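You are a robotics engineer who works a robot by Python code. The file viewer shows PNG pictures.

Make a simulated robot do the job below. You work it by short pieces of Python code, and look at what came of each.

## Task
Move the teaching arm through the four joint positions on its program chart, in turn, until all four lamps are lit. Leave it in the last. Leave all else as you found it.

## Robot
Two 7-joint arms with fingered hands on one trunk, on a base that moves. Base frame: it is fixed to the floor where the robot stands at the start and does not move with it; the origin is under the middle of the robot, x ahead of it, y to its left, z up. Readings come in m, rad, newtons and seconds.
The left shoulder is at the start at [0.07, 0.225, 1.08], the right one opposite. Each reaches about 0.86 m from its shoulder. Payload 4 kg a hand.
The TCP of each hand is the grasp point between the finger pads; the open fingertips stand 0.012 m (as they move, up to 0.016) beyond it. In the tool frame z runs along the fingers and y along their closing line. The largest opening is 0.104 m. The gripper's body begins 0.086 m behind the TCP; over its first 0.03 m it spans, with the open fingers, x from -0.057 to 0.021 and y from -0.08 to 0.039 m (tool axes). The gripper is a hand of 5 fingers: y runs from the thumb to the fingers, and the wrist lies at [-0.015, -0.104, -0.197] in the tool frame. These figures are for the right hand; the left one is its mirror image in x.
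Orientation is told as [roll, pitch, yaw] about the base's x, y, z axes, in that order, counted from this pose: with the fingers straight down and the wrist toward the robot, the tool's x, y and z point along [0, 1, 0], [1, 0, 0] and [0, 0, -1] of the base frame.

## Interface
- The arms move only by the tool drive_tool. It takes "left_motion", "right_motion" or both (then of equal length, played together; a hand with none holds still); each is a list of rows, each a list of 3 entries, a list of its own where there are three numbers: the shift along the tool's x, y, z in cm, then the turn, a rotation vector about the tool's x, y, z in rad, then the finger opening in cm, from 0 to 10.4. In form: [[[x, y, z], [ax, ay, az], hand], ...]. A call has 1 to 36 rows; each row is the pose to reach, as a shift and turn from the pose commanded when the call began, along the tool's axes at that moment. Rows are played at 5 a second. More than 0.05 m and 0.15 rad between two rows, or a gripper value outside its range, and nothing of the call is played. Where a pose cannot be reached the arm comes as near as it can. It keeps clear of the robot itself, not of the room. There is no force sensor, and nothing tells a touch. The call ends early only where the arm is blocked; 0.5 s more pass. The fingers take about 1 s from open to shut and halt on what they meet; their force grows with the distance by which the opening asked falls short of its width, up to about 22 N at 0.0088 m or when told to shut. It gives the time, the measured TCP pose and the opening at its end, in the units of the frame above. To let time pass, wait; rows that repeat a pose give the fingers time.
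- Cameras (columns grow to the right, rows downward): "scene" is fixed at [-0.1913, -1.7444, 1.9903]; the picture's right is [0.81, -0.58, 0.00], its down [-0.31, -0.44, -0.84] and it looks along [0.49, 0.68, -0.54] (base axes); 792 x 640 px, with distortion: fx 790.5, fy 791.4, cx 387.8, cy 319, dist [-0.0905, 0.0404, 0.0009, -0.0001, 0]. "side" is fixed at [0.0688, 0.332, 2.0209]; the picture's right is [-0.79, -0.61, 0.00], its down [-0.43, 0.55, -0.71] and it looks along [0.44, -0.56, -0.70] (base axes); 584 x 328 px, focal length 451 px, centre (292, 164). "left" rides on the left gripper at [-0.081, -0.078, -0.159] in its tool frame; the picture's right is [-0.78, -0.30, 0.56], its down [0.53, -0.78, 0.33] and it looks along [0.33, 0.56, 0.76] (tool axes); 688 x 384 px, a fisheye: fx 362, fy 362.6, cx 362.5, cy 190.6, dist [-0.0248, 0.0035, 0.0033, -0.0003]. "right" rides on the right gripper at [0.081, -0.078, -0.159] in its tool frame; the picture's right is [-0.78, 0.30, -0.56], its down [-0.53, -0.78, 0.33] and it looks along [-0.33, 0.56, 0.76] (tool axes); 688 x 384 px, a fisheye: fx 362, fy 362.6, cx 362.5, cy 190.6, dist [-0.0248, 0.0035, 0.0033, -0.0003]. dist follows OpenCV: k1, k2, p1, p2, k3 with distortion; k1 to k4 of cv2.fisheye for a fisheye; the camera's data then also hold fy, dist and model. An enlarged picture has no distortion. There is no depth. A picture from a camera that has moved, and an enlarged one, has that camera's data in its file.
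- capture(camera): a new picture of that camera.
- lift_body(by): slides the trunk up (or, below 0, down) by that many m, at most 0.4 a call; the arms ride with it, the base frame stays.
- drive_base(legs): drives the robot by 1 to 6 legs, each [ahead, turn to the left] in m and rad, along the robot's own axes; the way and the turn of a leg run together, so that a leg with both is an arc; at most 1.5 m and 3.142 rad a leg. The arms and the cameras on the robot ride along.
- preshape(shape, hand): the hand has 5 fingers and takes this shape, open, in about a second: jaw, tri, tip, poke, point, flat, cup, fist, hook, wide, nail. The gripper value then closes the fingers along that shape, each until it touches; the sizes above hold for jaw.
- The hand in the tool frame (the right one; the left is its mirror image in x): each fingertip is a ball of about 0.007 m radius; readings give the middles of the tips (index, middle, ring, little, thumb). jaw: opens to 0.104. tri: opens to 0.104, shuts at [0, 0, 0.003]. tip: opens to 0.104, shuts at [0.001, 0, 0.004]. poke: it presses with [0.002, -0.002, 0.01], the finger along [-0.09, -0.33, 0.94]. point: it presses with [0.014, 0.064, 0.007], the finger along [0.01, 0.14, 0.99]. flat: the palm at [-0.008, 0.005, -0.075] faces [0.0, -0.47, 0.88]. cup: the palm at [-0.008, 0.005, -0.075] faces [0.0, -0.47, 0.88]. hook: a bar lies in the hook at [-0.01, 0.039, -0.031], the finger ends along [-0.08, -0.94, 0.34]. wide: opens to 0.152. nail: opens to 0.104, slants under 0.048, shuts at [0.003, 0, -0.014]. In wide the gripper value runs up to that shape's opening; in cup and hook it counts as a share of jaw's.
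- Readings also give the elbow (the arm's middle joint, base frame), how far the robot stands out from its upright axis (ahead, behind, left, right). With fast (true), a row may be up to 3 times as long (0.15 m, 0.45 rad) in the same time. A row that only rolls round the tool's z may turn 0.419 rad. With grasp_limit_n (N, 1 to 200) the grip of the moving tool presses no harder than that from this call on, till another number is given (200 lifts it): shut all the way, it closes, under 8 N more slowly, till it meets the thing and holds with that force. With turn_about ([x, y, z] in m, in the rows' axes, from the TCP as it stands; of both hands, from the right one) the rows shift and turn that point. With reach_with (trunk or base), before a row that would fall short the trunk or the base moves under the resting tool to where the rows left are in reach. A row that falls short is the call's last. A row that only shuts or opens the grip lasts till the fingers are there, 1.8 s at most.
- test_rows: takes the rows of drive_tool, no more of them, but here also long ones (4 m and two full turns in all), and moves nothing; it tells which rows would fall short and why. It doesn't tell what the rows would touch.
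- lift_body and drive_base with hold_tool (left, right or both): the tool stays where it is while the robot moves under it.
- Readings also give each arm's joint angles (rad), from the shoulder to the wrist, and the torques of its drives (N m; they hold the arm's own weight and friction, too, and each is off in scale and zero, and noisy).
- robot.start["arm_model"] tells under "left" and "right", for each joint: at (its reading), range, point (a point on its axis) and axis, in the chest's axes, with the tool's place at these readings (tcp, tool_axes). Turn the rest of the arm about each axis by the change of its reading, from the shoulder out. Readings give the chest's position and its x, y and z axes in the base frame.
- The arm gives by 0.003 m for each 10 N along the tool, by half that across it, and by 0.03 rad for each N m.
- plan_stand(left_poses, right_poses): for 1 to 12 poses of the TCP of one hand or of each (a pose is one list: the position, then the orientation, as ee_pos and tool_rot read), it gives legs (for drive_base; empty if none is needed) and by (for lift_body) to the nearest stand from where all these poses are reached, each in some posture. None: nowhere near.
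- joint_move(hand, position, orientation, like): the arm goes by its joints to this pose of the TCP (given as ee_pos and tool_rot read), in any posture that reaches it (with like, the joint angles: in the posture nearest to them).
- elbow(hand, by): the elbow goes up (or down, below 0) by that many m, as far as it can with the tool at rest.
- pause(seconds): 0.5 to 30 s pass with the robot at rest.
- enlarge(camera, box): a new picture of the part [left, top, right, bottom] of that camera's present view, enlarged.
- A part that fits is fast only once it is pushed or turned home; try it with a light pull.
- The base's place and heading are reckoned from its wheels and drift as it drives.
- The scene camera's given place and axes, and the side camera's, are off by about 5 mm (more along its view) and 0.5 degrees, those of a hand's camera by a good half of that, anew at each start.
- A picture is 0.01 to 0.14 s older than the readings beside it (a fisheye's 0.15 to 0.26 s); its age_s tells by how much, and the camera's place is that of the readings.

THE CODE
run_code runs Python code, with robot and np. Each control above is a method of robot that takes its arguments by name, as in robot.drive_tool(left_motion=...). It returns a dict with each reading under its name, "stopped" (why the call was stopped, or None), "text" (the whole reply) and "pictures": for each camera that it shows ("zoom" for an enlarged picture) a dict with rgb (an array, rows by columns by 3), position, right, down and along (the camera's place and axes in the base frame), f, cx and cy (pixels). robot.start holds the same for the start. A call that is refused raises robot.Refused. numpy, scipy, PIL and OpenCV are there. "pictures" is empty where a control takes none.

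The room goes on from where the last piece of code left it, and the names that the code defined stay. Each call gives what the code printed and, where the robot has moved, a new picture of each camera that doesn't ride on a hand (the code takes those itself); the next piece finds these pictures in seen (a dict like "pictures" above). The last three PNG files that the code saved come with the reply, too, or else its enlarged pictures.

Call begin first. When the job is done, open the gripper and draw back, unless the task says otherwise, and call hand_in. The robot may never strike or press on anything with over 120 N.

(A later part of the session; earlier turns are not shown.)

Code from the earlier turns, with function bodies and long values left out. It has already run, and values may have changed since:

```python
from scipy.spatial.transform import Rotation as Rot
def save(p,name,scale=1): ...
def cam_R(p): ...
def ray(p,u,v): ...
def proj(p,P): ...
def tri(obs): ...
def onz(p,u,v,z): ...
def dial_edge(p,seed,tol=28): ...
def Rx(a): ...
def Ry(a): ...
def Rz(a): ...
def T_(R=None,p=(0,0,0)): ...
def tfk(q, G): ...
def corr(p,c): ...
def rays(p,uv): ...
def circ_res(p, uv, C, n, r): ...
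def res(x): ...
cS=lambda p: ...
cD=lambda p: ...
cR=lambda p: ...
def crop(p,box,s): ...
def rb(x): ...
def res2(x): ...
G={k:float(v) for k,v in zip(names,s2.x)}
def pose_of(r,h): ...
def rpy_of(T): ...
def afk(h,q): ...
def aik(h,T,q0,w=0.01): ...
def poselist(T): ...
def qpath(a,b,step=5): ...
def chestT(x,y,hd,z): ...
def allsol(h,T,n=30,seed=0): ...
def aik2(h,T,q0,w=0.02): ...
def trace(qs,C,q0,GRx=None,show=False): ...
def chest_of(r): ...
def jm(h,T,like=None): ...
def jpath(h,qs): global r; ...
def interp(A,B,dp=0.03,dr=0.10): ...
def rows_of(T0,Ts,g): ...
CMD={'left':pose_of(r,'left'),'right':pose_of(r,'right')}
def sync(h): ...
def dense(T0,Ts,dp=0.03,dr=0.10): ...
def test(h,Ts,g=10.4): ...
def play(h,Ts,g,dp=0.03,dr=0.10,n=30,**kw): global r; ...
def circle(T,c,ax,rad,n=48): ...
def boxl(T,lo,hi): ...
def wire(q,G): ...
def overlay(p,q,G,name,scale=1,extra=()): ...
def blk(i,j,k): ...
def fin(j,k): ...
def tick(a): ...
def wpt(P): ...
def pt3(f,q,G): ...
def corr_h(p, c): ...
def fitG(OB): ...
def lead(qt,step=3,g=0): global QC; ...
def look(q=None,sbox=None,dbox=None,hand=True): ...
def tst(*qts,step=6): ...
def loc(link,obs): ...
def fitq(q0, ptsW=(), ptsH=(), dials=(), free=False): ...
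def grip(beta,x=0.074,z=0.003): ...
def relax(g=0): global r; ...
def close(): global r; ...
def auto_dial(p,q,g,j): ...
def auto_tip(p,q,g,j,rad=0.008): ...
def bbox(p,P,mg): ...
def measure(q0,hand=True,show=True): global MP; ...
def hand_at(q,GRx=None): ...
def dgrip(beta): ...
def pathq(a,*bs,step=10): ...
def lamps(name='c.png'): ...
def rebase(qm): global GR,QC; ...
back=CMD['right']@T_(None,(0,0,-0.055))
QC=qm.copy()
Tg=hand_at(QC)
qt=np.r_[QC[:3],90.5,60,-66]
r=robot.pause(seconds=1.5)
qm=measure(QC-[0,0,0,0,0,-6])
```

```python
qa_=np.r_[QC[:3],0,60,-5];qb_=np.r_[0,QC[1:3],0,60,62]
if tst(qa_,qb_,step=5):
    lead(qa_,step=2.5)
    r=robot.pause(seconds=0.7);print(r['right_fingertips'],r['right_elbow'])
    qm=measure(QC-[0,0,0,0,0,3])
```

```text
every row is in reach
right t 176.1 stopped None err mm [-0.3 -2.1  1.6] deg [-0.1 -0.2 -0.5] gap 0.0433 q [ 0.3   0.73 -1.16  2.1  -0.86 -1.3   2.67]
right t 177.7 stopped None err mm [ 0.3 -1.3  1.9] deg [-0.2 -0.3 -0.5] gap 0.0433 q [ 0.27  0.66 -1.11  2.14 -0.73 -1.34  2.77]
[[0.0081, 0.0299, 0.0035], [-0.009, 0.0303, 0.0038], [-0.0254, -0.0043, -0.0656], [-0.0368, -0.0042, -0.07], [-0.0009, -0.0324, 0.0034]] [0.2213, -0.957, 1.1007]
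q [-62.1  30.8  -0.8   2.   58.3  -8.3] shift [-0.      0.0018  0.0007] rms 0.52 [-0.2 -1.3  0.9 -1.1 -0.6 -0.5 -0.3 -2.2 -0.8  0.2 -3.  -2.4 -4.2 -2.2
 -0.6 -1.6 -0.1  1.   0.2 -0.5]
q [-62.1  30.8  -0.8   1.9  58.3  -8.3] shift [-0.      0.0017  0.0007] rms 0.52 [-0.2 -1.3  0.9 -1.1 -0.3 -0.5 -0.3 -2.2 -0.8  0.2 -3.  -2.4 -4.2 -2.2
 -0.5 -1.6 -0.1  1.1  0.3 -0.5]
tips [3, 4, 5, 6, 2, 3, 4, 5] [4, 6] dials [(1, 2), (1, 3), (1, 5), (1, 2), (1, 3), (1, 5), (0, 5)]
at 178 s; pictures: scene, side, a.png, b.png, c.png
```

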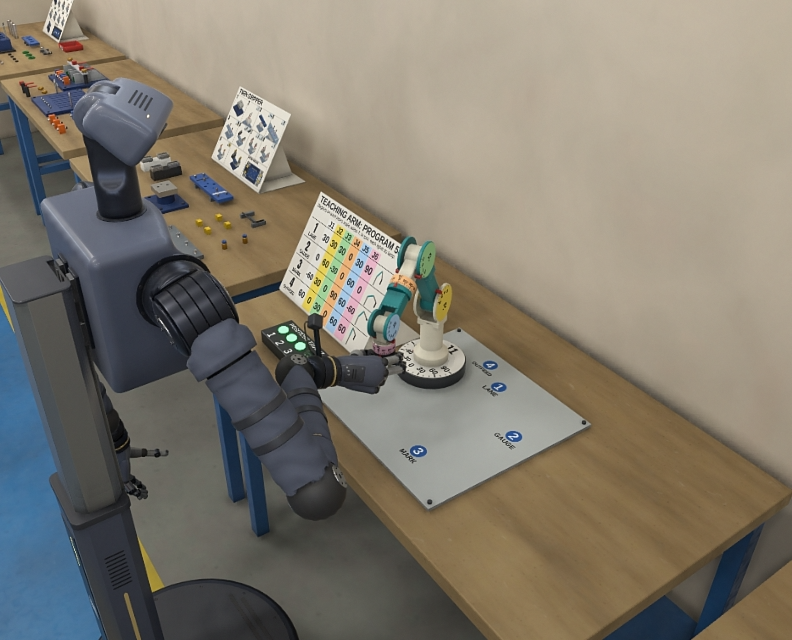

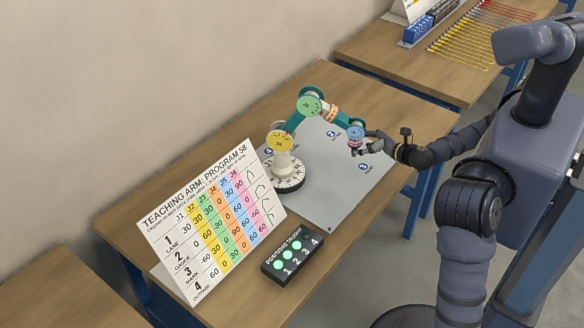

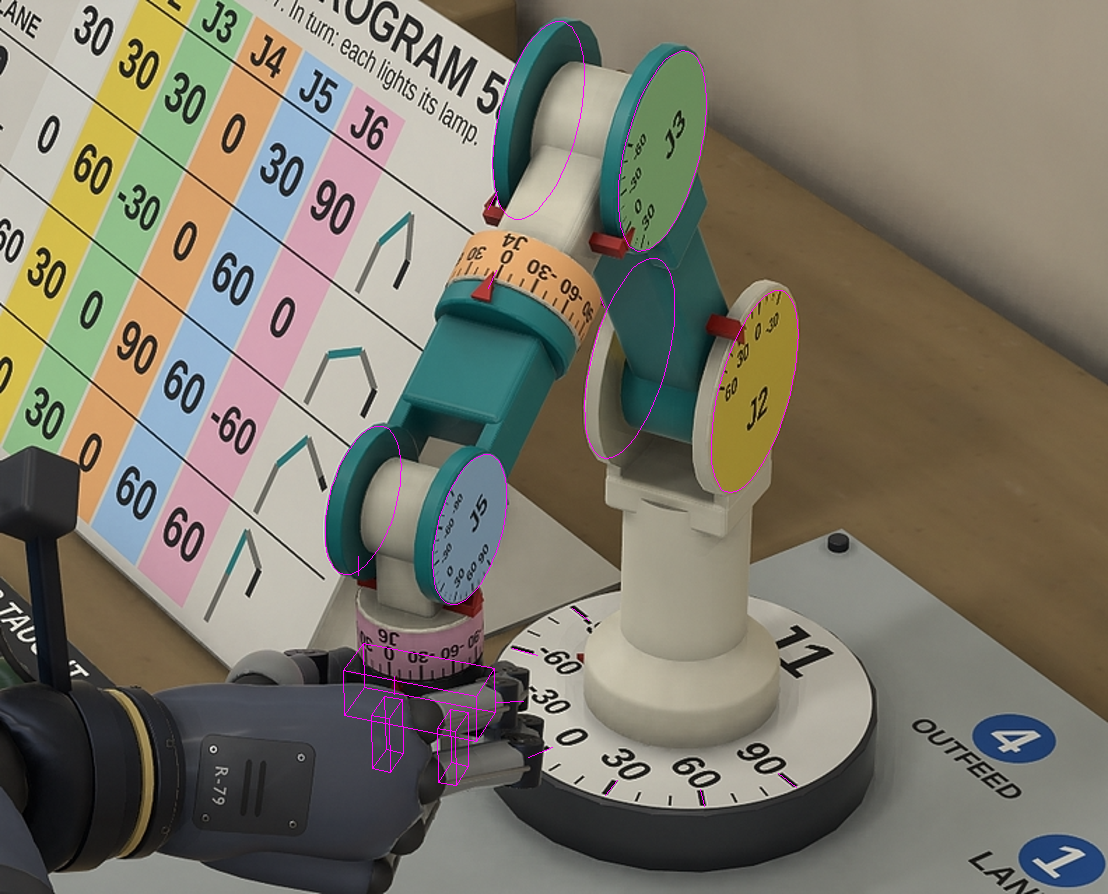

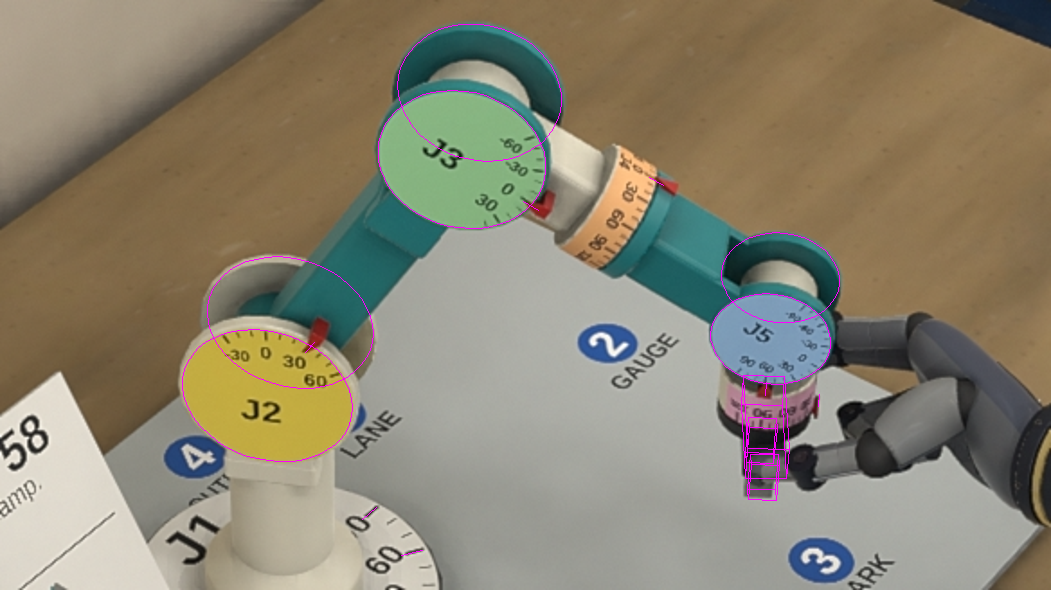

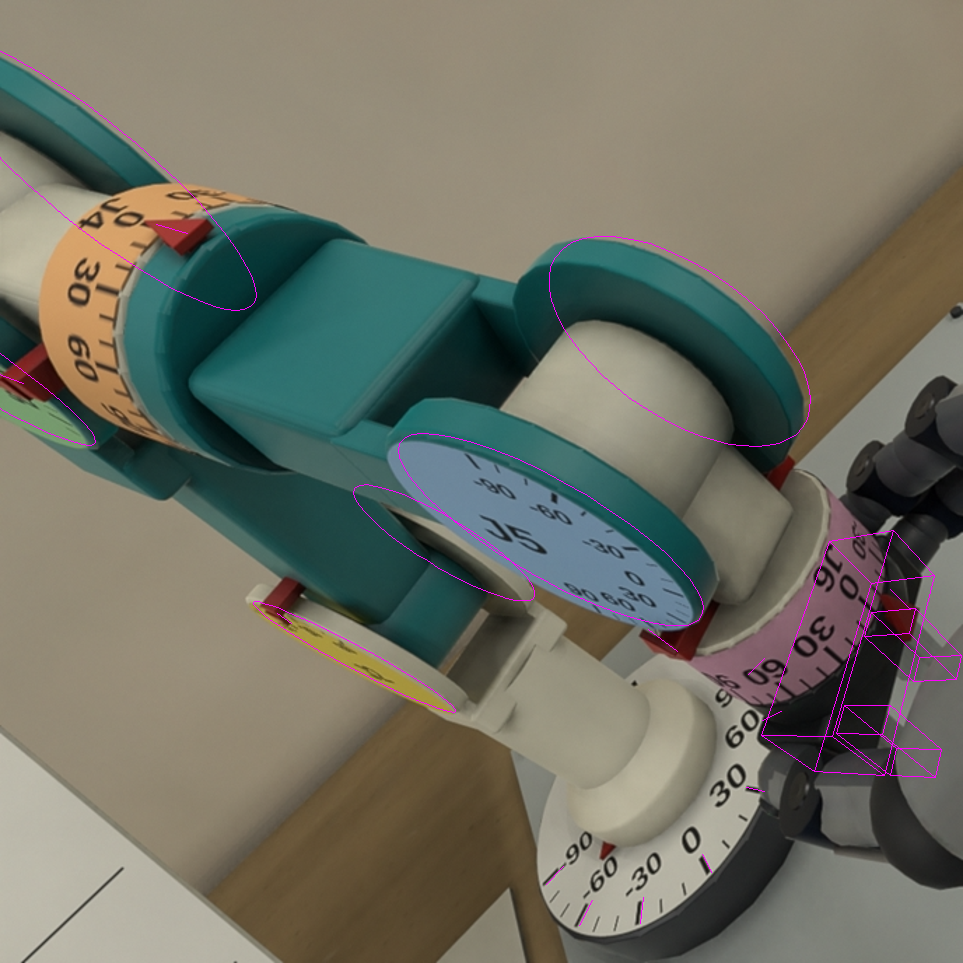

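```python
G['by']+=0.001
qb_=np.r_[0,QC[1:3],0,60,62]
if tst(qb_,step=4):
    lead((QC+qb_)/2,step=2.2) and lead(qb_,step=2.2)
    r=robot.pause(seconds=0.7);print(r['right_fingertips'],r['right_elbow'])
    qm=measure(QC-[1,0,0,0,0,3])
```

```text
every row is in reach
right t 182.0 stopped None err mm [0.5 0.  0.3] deg [-0.1 -0.1 -0.4] gap 0.0428 q [ 0.21  0.7  -0.73  1.96 -0.56 -1.01  2.68]
right t 185.6 stopped None err mm [ 0.3 -2.  -1.4] deg [ 0.1 -0.2 -0.2] gap 0.0429 q [ 0.45  0.55 -0.67  1.54 -0.46 -0.8   2.59]
[[0.0075, 0.0303, 0.0034], [-0.009, 0.0303, 0.0038], [-0.0254, -0.0043, -0.0656], [-0.0368, -0.0042, -0.07], [-0.0001, -0.0326, 0.0033]] [0.2774, -0.9275, 1.1067]
q [-0.6 30.8 -1.2  1.7 61.3 59.6] shift [-0.0021 -0.0015  0.0022] rms 0.44 [-0.8 -0.1 -1.3 -1.  -2.1 -1.1 -0.7 -0.6 -0.2 -2.2 -1.4  1.9  0.  -2.4
 -0.5 -0.6  0.1 -0.5]
q [-0.6 30.8 -1.2  1.7 61.3 59.6] shift [-0.0021 -0.0015  0.0022] rms 0.44 [-0.8 -0.  -1.3 -1.  -2.1 -1.1 -0.7 -0.5 -0.2 -2.2 -1.4  1.9  0.  -2.4
 -0.5 -0.6  0.1 -0.5]
tips [2, 3, 4, 5, 6, 2, 5] [5, 6] dials [(1, 2), (1, 3), (1, 5), (1, 2), (1, 3), (1, 5), (0, 5)]
at 186 s; pictures: scene, side, a.png, b.png, c.png
```

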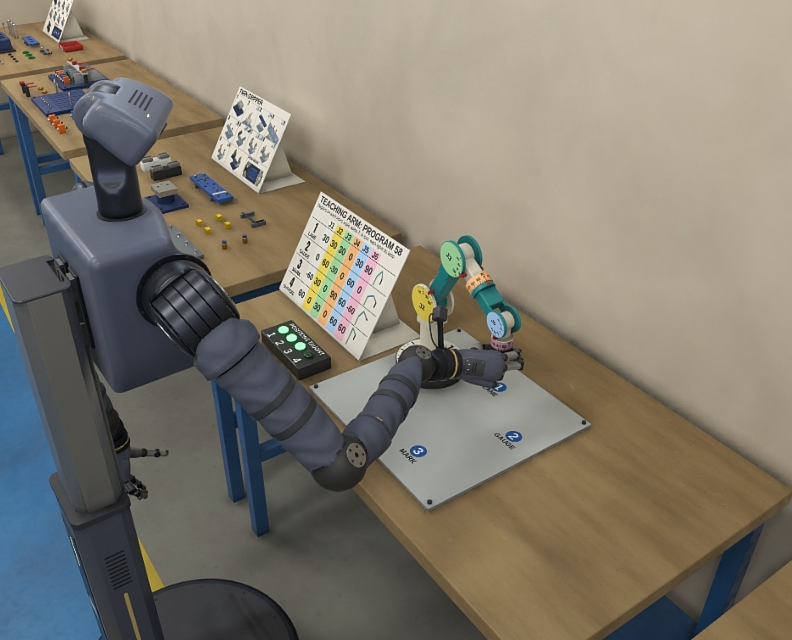

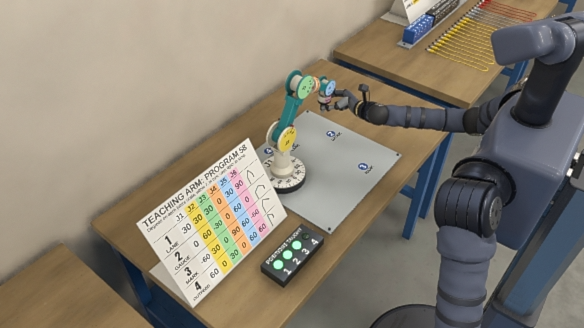

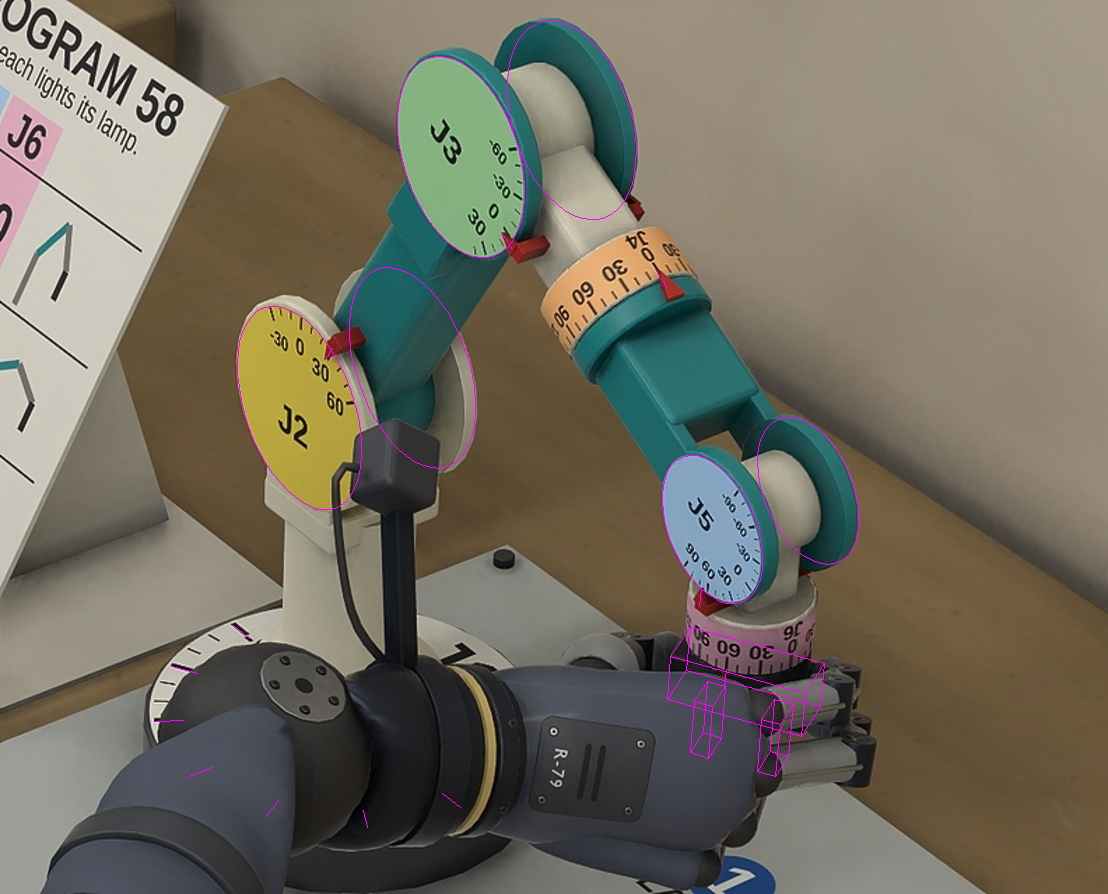

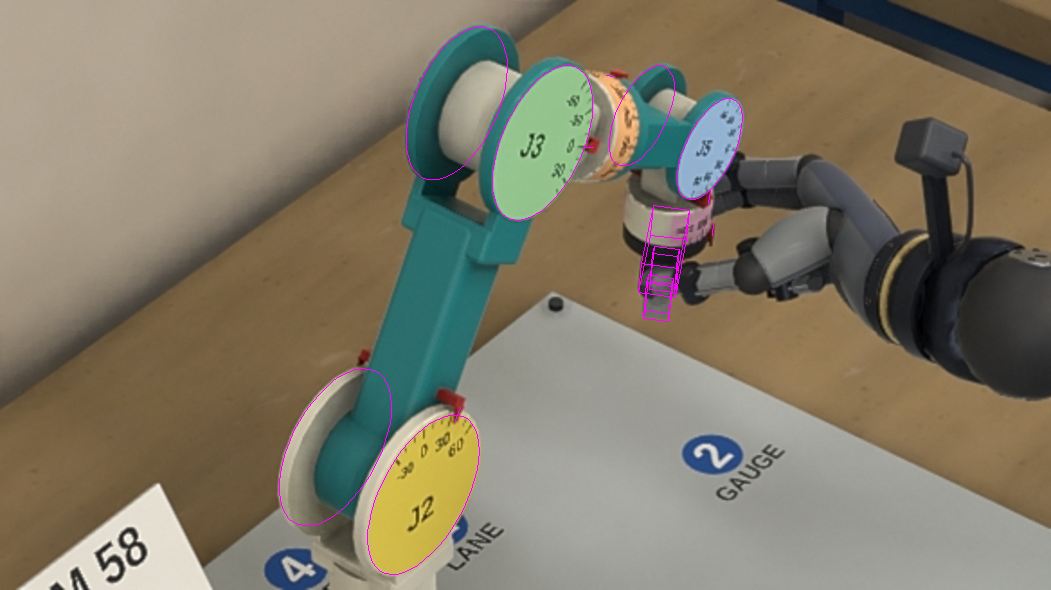

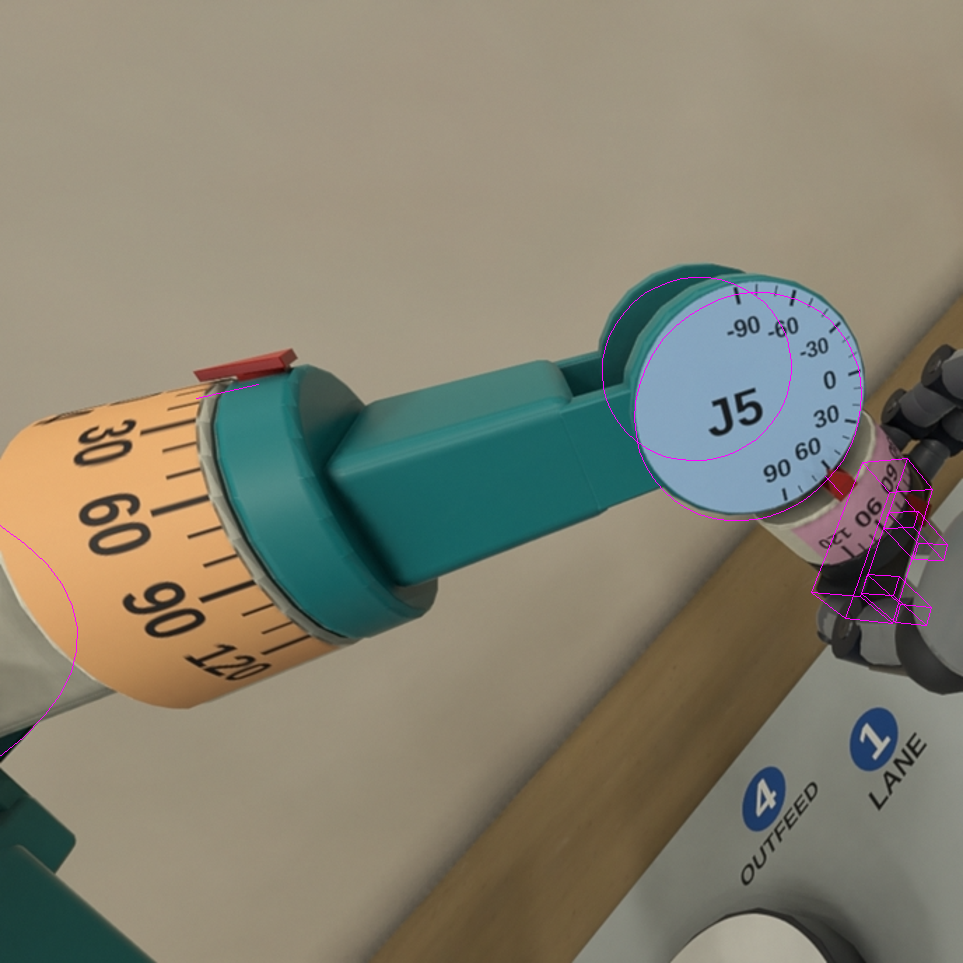

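```python
relax();play('right',[CMD['right']],8.0);r=robot.pause(seconds=0.5)
play('right',[CMD['right']@T_(None,(0,0,-0.075))],8.0,dp=0.015)
r=robot.drive_base(legs=[[0.12,0]],hold_tool='right');r=robot.pause(seconds=1.0);print(r['stopped'],r['robot x, y, heading'],r['right_joint angles'],r['left_ee_pos']);sync('right')
qm=measure(qm);QC=qm.copy();LINK=3
st4=[[0,20,-1,0,60,60],[0,20,10,0,60,60],[0,10,10,0,60,60],[0,10,21,0,60,60],[0,-1,21,0,60,60],[0,-1,32,0,60,60]]
for beta in (10,20,35,45):
    GR=dgrip(beta);Tg=hand_at(QC);pre=Tg@T_(None,(0,0,-0.065))
    midT=interp(CMD['right'],pre,dp=1,dr=np.linalg.norm(Rot.from_matrix(CMD['right'][:3,:3].T@pre[:3,:3]).as_rotvec())/1.9)[0]@T_(None,(0,0,-0.015))
    print(beta,test('right',[midT,pre,Tg]+[hand_at(q) for q in pathq(QC,*st4,[60,-1,32,0,60,60],step=12)]).split('\n')[0][:330])
```

```text
right t 187.1 stopped None err mm [ 0.2 -0.3 -0.2] deg [0.  0.  0.1] gap 0.0431 q [ 0.45  0.55 -0.67  1.54 -0.46 -0.81  2.59]
right t 188.8 stopped None err mm [ 0.7 -2.1 -0.5] deg [-0.2  0.2 -0. ] gap 0.0814 q [ 0.45  0.55 -0.67  1.55 -0.46 -0.81  2.59]
right t 191.0 stopped None err mm [ 2.3 -2.6 -1.5] deg [-0.2  0.2 -0. ] gap 0.0814 q [ 0.29  0.74 -0.6   1.84 -0.39 -0.9   2.6 ]
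None [0.186, -0.5418, 0.006] [-0.07, 0.918, -0.527, 2.196, -0.553, -1.028, 2.761] [0.2878, -0.1749, 0.5613]
q [-0.6 30.7 -1.2  1.9 61.  60.2] shift [-0.0026 -0.0012  0.0027] rms 0.39 [-0.3 -0.2 -0.9 -1.  -1.9 -1.1 -0.7 -0.7 -0.3 -1.3 -1.4  1.9 -0.2 -2.4
 -0.3 -0.8 -0.1 -0.7]
q [-0.6 30.7 -1.2  1.9 61.  60.2] shift [-0.0026 -0.0012  0.0027] rms 0.39 [-0.3 -0.2 -0.9 -1.  -1.9 -1.1 -0.7 -0.7 -0.3 -1.3 -1.4  1.9 -0.2 -2.4
 -0.3 -0.8 -0.1 -0.7]
tips [2, 3, 4, 5, 6, 2, 5] [5, 6] dials [(1, 2), (1, 3), (1, 5), (1, 2), (1, 3), (1, 5), (0, 5)]
10 right hand would fall short: row 13, 14 (row 13: the arm is stretched; short by 0.011 m and 0.07 rad; no clear posture reaches the last pose from here; it does with the base 0.2 m ahead and 0.0 to the left; with reach_with the robot looks for a place from which the rows are in reach)
20 right hand would fall short: row 13, 14 (row 13: the arm is stretched; short by 0.02 m and 0.14 rad; no clear posture reaches the last pose from here; it does with the base 0.2 m ahead and 0.0 to the left; with reach_with the robot looks for a place from which the rows are in reach)
35 right hand would fall short: row 13, 14 (row 13: the arm is stretched; short by 0.032 m and 0.227 rad; no clear posture reaches the last pose from here; it does with the base 0.2 m ahead and 0.0 to the left; with reach_with the robot looks for a place from which the rows are in reach)
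45 right hand would fall short: row 12, 13, 14 (row 12: the arm is stretched; short by 0.011 m and 0.07 rad; no clear posture reaches the last pose from here; it does with the base 0.2 m ahead and 0.0 to the left; with reach_with the robot looks for a place from which the rows are in reach)
at 195 s; pictures: scene, side, a.png, b.png, c.png
```

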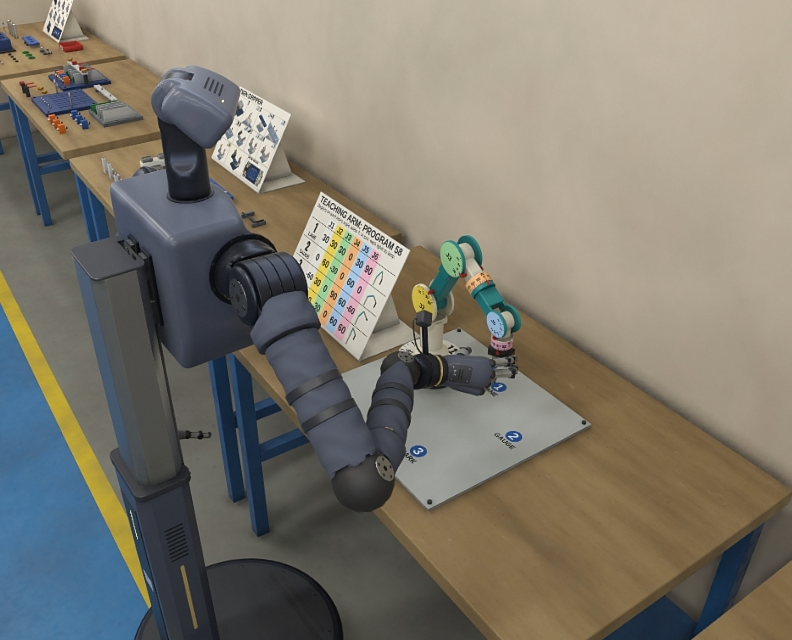

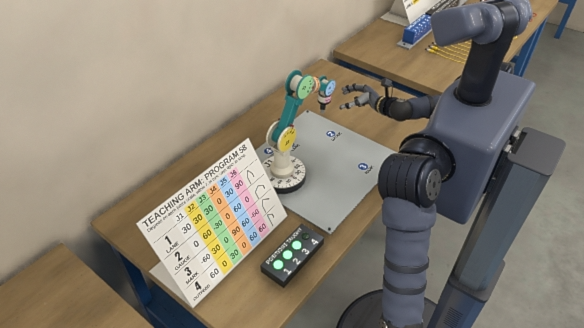

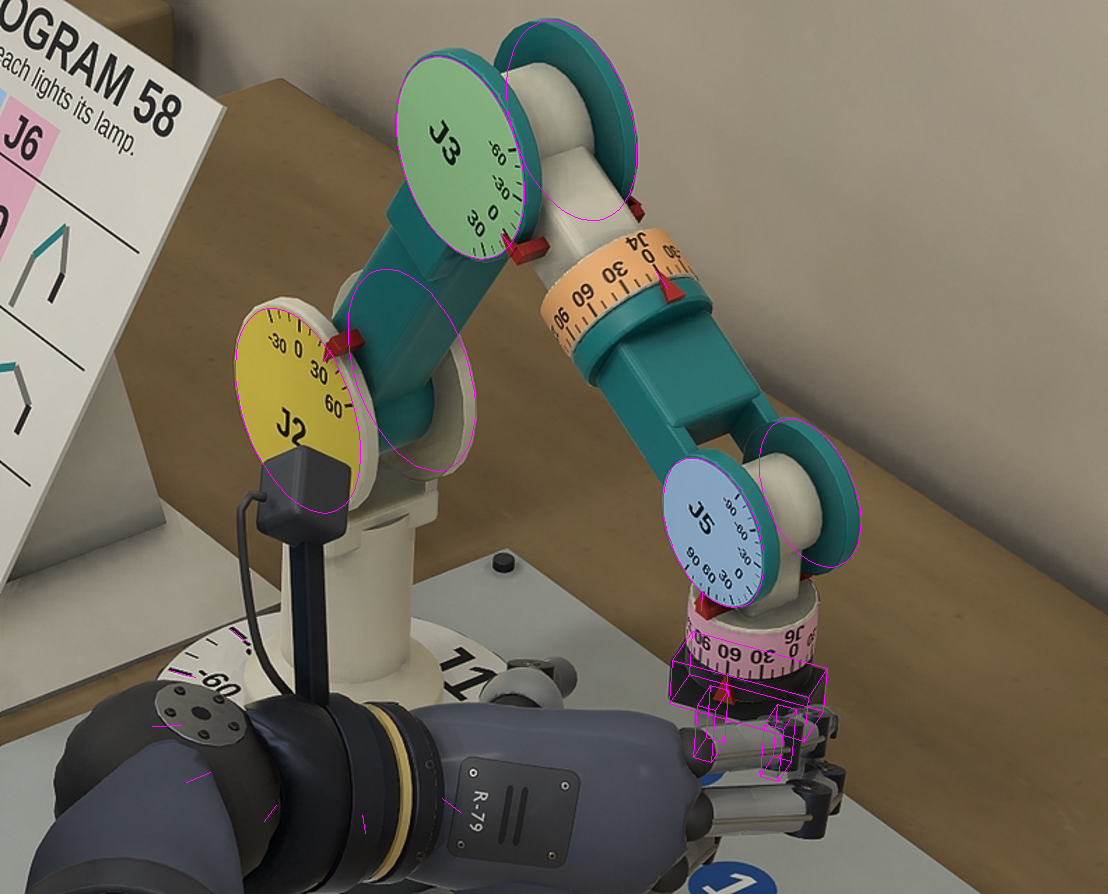

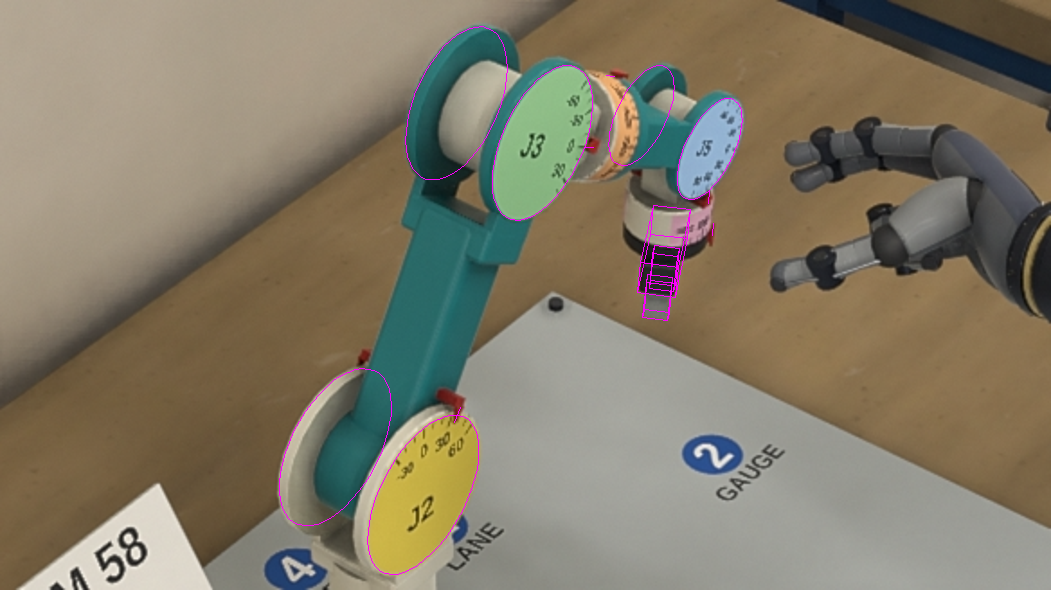

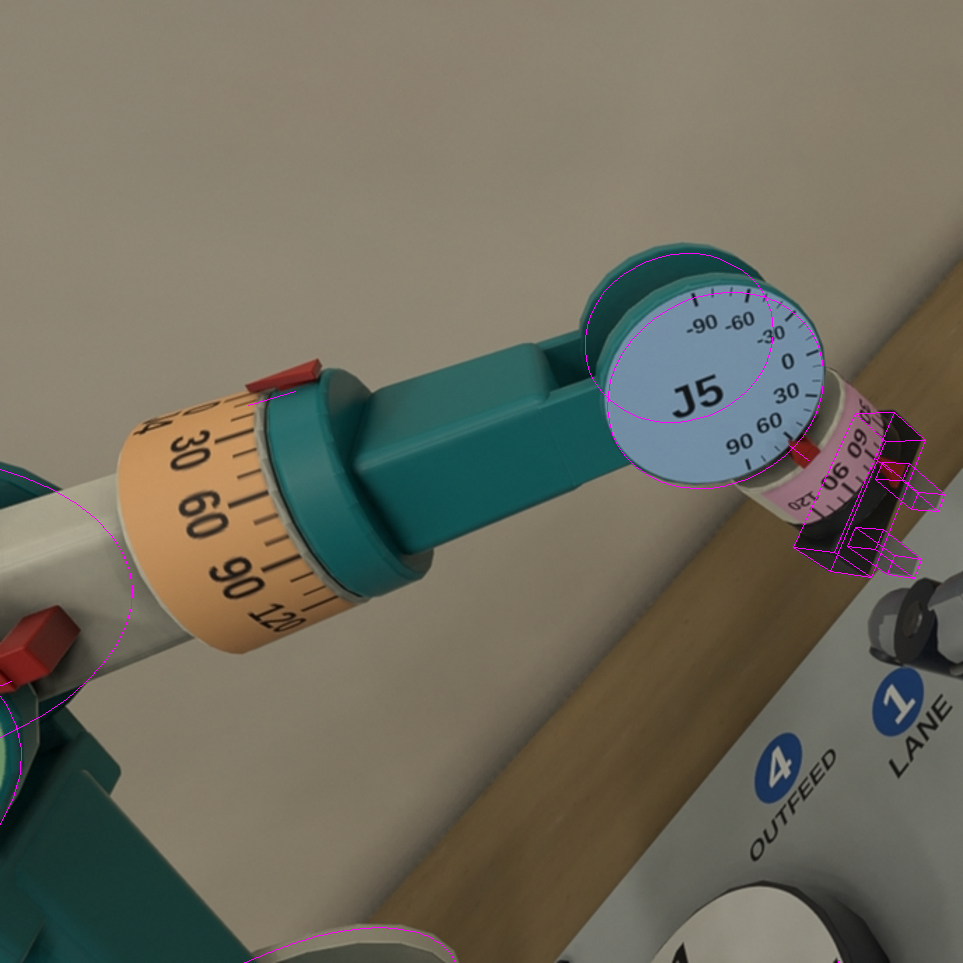

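```python
G['bx']-=0.001;G['z2']+=0.001
GR=dgrip(35);Tg=hand_at(QC);pre=Tg@T_(None,(0,0,-0.065))
midT=interp(CMD['right'],pre,dp=1,dr=np.linalg.norm(Rot.from_matrix(CMD['right'][:3,:3].T@pre[:3,:3]).as_rotvec())/1.9)[0]@T_(None,(0,0,-0.015))
if play('right',[midT,pre],8.0,dp=0.015,dr=0.07):
    r=robot.pause(seconds=0.7);qm=measure(qm)
    print(test('right',[Tg]+[hand_at(q) for q in pathq(QC,*st4,[30,-1,32,0,60,60],step=6)]).split('\n')[0][:330])
```

```text
right t 198.9 stopped None err mm [0.9 1.2 0.6] deg [-0.   0.1  0. ] gap 0.0814 q [ 1.    1.29 -1.3   1.53 -0.32  0.55  2.84]
q [-0.6 30.7 -1.2  1.9 59.5 61.1] shift [ 0.0011  0.0002 -0.0006] rms 0.41 [-0.3 -0.2 -0.9 -1.  -1.9 -1.  -0.2 -0.7  0.2 -0.9 -1.4  1.9  0.2 -2.6
 -0.9  0.9]
q [-0.6 30.7 -1.2  1.9 59.5 61. ] shift [ 0.0011  0.0002 -0.0006] rms 0.41 [-0.3 -0.2 -0.9 -1.  -1.9 -1.  -0.2 -0.7  0.2 -0.9 -1.4  1.9  0.2 -2.6
 -0.9  0.9]
tips [2, 3, 4, 5, 6, 2, 5] [4] dials [(1, 2), (1, 3), (1, 5), (1, 2), (1, 3), (1, 5), (0, 5)]
every row is in reach
at 200 s; pictures: scene, side, a.png, b.png, c.png
```

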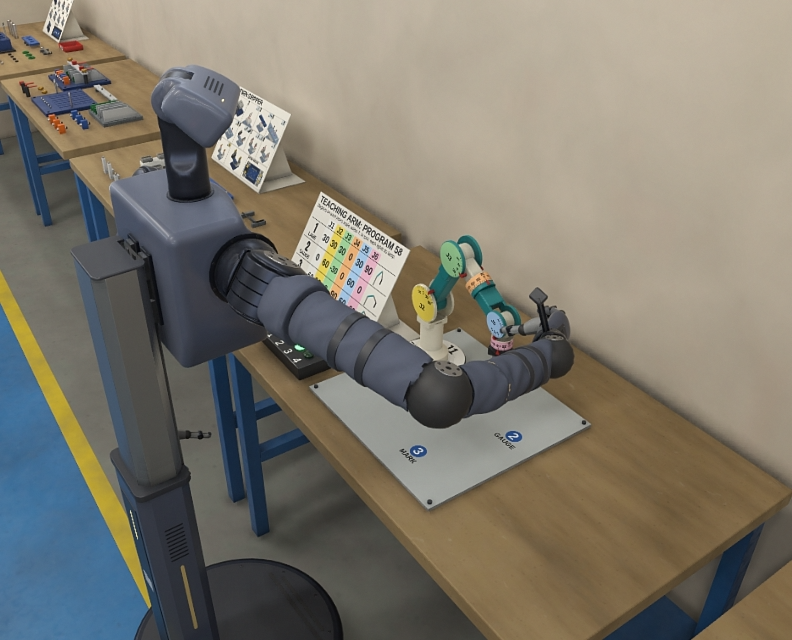

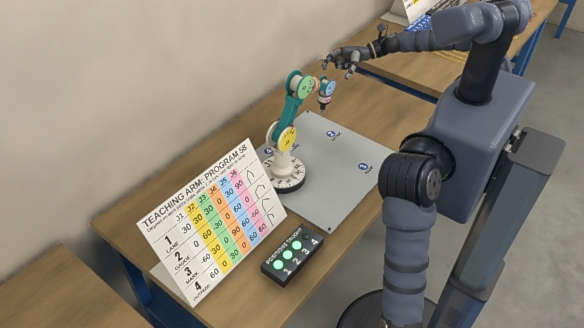

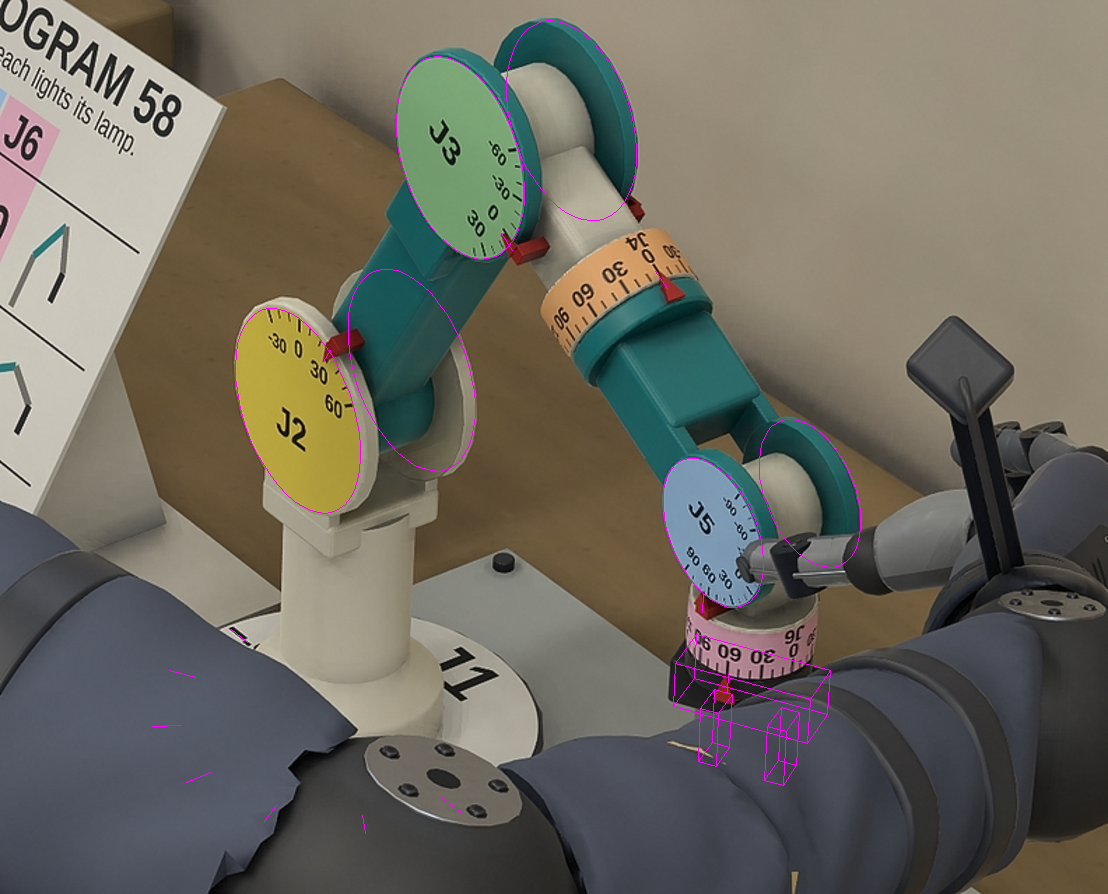

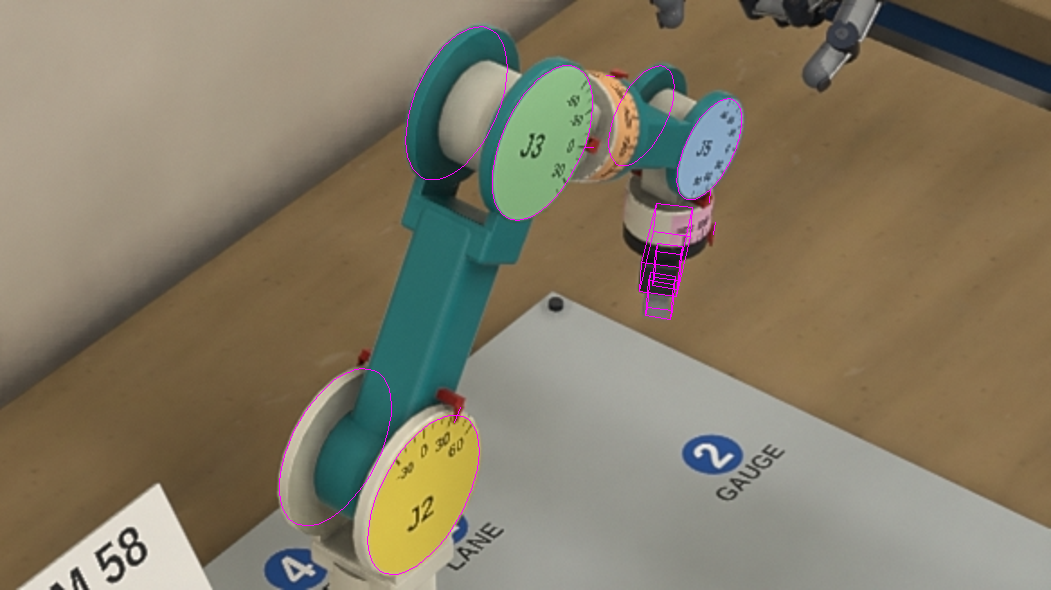

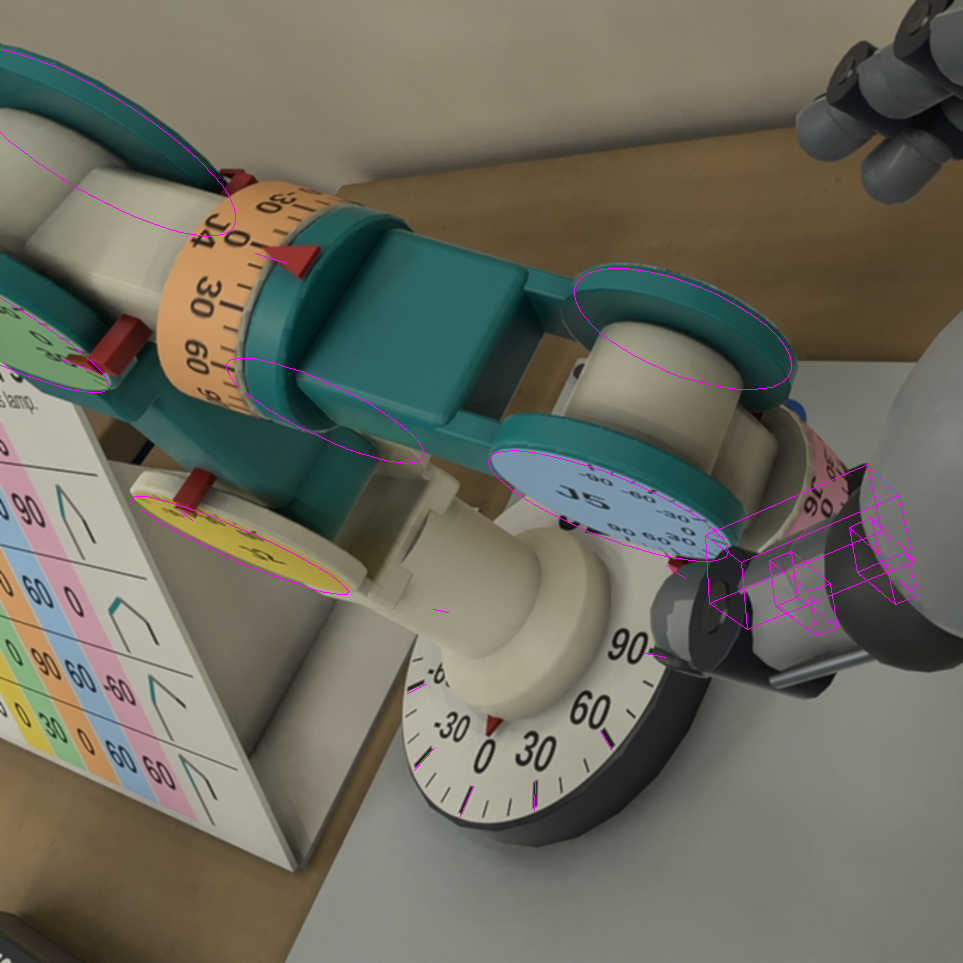

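```python
play('right',[Tg],7.6,dp=0.012);close()
for s_ in st4:
    if not lead(s_,step=1.1): break
r=robot.pause(seconds=0.7);print(r['right_fingertips'],r['right_joint torques'])
qm=measure([0,1,29,1,61,60])
```

```text
right t 201.1 stopped None err mm [-0.2  1.2  0.3] deg [-0.   0.1  0. ] gap 0.0788 q [ 0.97  1.21 -1.32  1.61 -0.35  0.38  2.83]
right t 202.8 stopped None err mm [-0.   1.2 -0.3] deg [-0.1  0.1  0. ] gap 0.0597 q [ 0.97  1.21 -1.33  1.61 -0.35  0.38  2.83]
right t 204.5 stopped None err mm [ 0.1  1.  -0.3] deg [-0.1  0.1  0. ] gap 0.0347 q [ 0.97  1.21 -1.32  1.61 -0.35  0.38  2.83]
tips [[0.0096, 0.0244, 0.0036], [-0.0087, 0.0246, 0.0039], [-0.0253, -0.0062, -0.064], [-0.0356, -0.0083, -0.0686], [-0.0003, -0.0279, 0.0037]] 0.0344
right t 207.6 stopped None err mm [-5.5  1.9 -2.2] deg [-0.5  0.   0.3] gap 0.0339 q [ 1.85  1.17 -2.21  1.73 -0.36  0.26  3.03]
right t 210.0 stopped None err mm [-3.9  1.5 -5.6] deg [-0.3 -0.3  0. ] gap 0.0339 q [ 1.42  1.17 -1.84  1.64  0.    0.32  2.64]
right t 212.4 stopped None err mm [-6.3  2.2 -6.7] deg [-0.3 -0.1 -0.1] gap 0.0346 q [ 1.92  1.09 -2.31  1.76 -0.09  0.18  2.82]
right t 214.7 stopped None err mm [-4.5  2.5 -7.5] deg [-0.4 -0.2  0.1] gap 0.0346 q [ 1.42  1.13 -1.84  1.69  0.09  0.25  2.58]
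right t 217.1 stopped None err mm [-6.2  2.7 -6.6] deg [-0.5  0.1 -0.1] gap 0.0356 q [ 1.92  1.02 -2.31  1.8  -0.01  0.09  2.8 ]
right t 219.6 stopped None err mm [-4.4  2.1 -7.8] deg [-0.6 -0.1 -0.3] gap 0.0354 q [ 1.38  1.08 -1.79  1.73  0.05  0.15  2.61]
[[0.008, 0.024, 0.0041], [-0.0098, 0.0256, 0.0033], [-0.0248, -0.0043, -0.0651], [-0.0366, -0.0048, -0.0717], [0.0005, -0.0289, 0.003]] [15.91, -3.58, 7.19, 5.7, 0.78, 1.12, 0.22]
q [ 0.4  2.4 29.2  1.8 59.5 61.6] shift [ 0.001   0.0017 -0.0001] rms 1.14 [-0.7 -0.1 -1.1 -1.1 -1.8 -0.9  0.1 -0.9  0.2 -1.  -0.1  0.9  0.  -2.6
 -0.9  1.1]
q [ 0.4  2.4 29.2  1.8 59.5 61.7] shift [ 0.001   0.0017 -0.0001] rms 1.14 [-0.7 -0.1 -1.2 -1.1 -1.8 -0.9  0.1 -0.9  0.2 -1.  -0.1  0.9  0.  -2.6
 -0.9  1.1]
tips [2, 3, 4, 5, 6, 2, 5] [4] dials [(1, 2), (1, 3), (1, 5), (1, 2), (1, 3), (1, 5), (0, 5)]
at 220 s; pictures: scene, side, a.png, b.png, c.png
```

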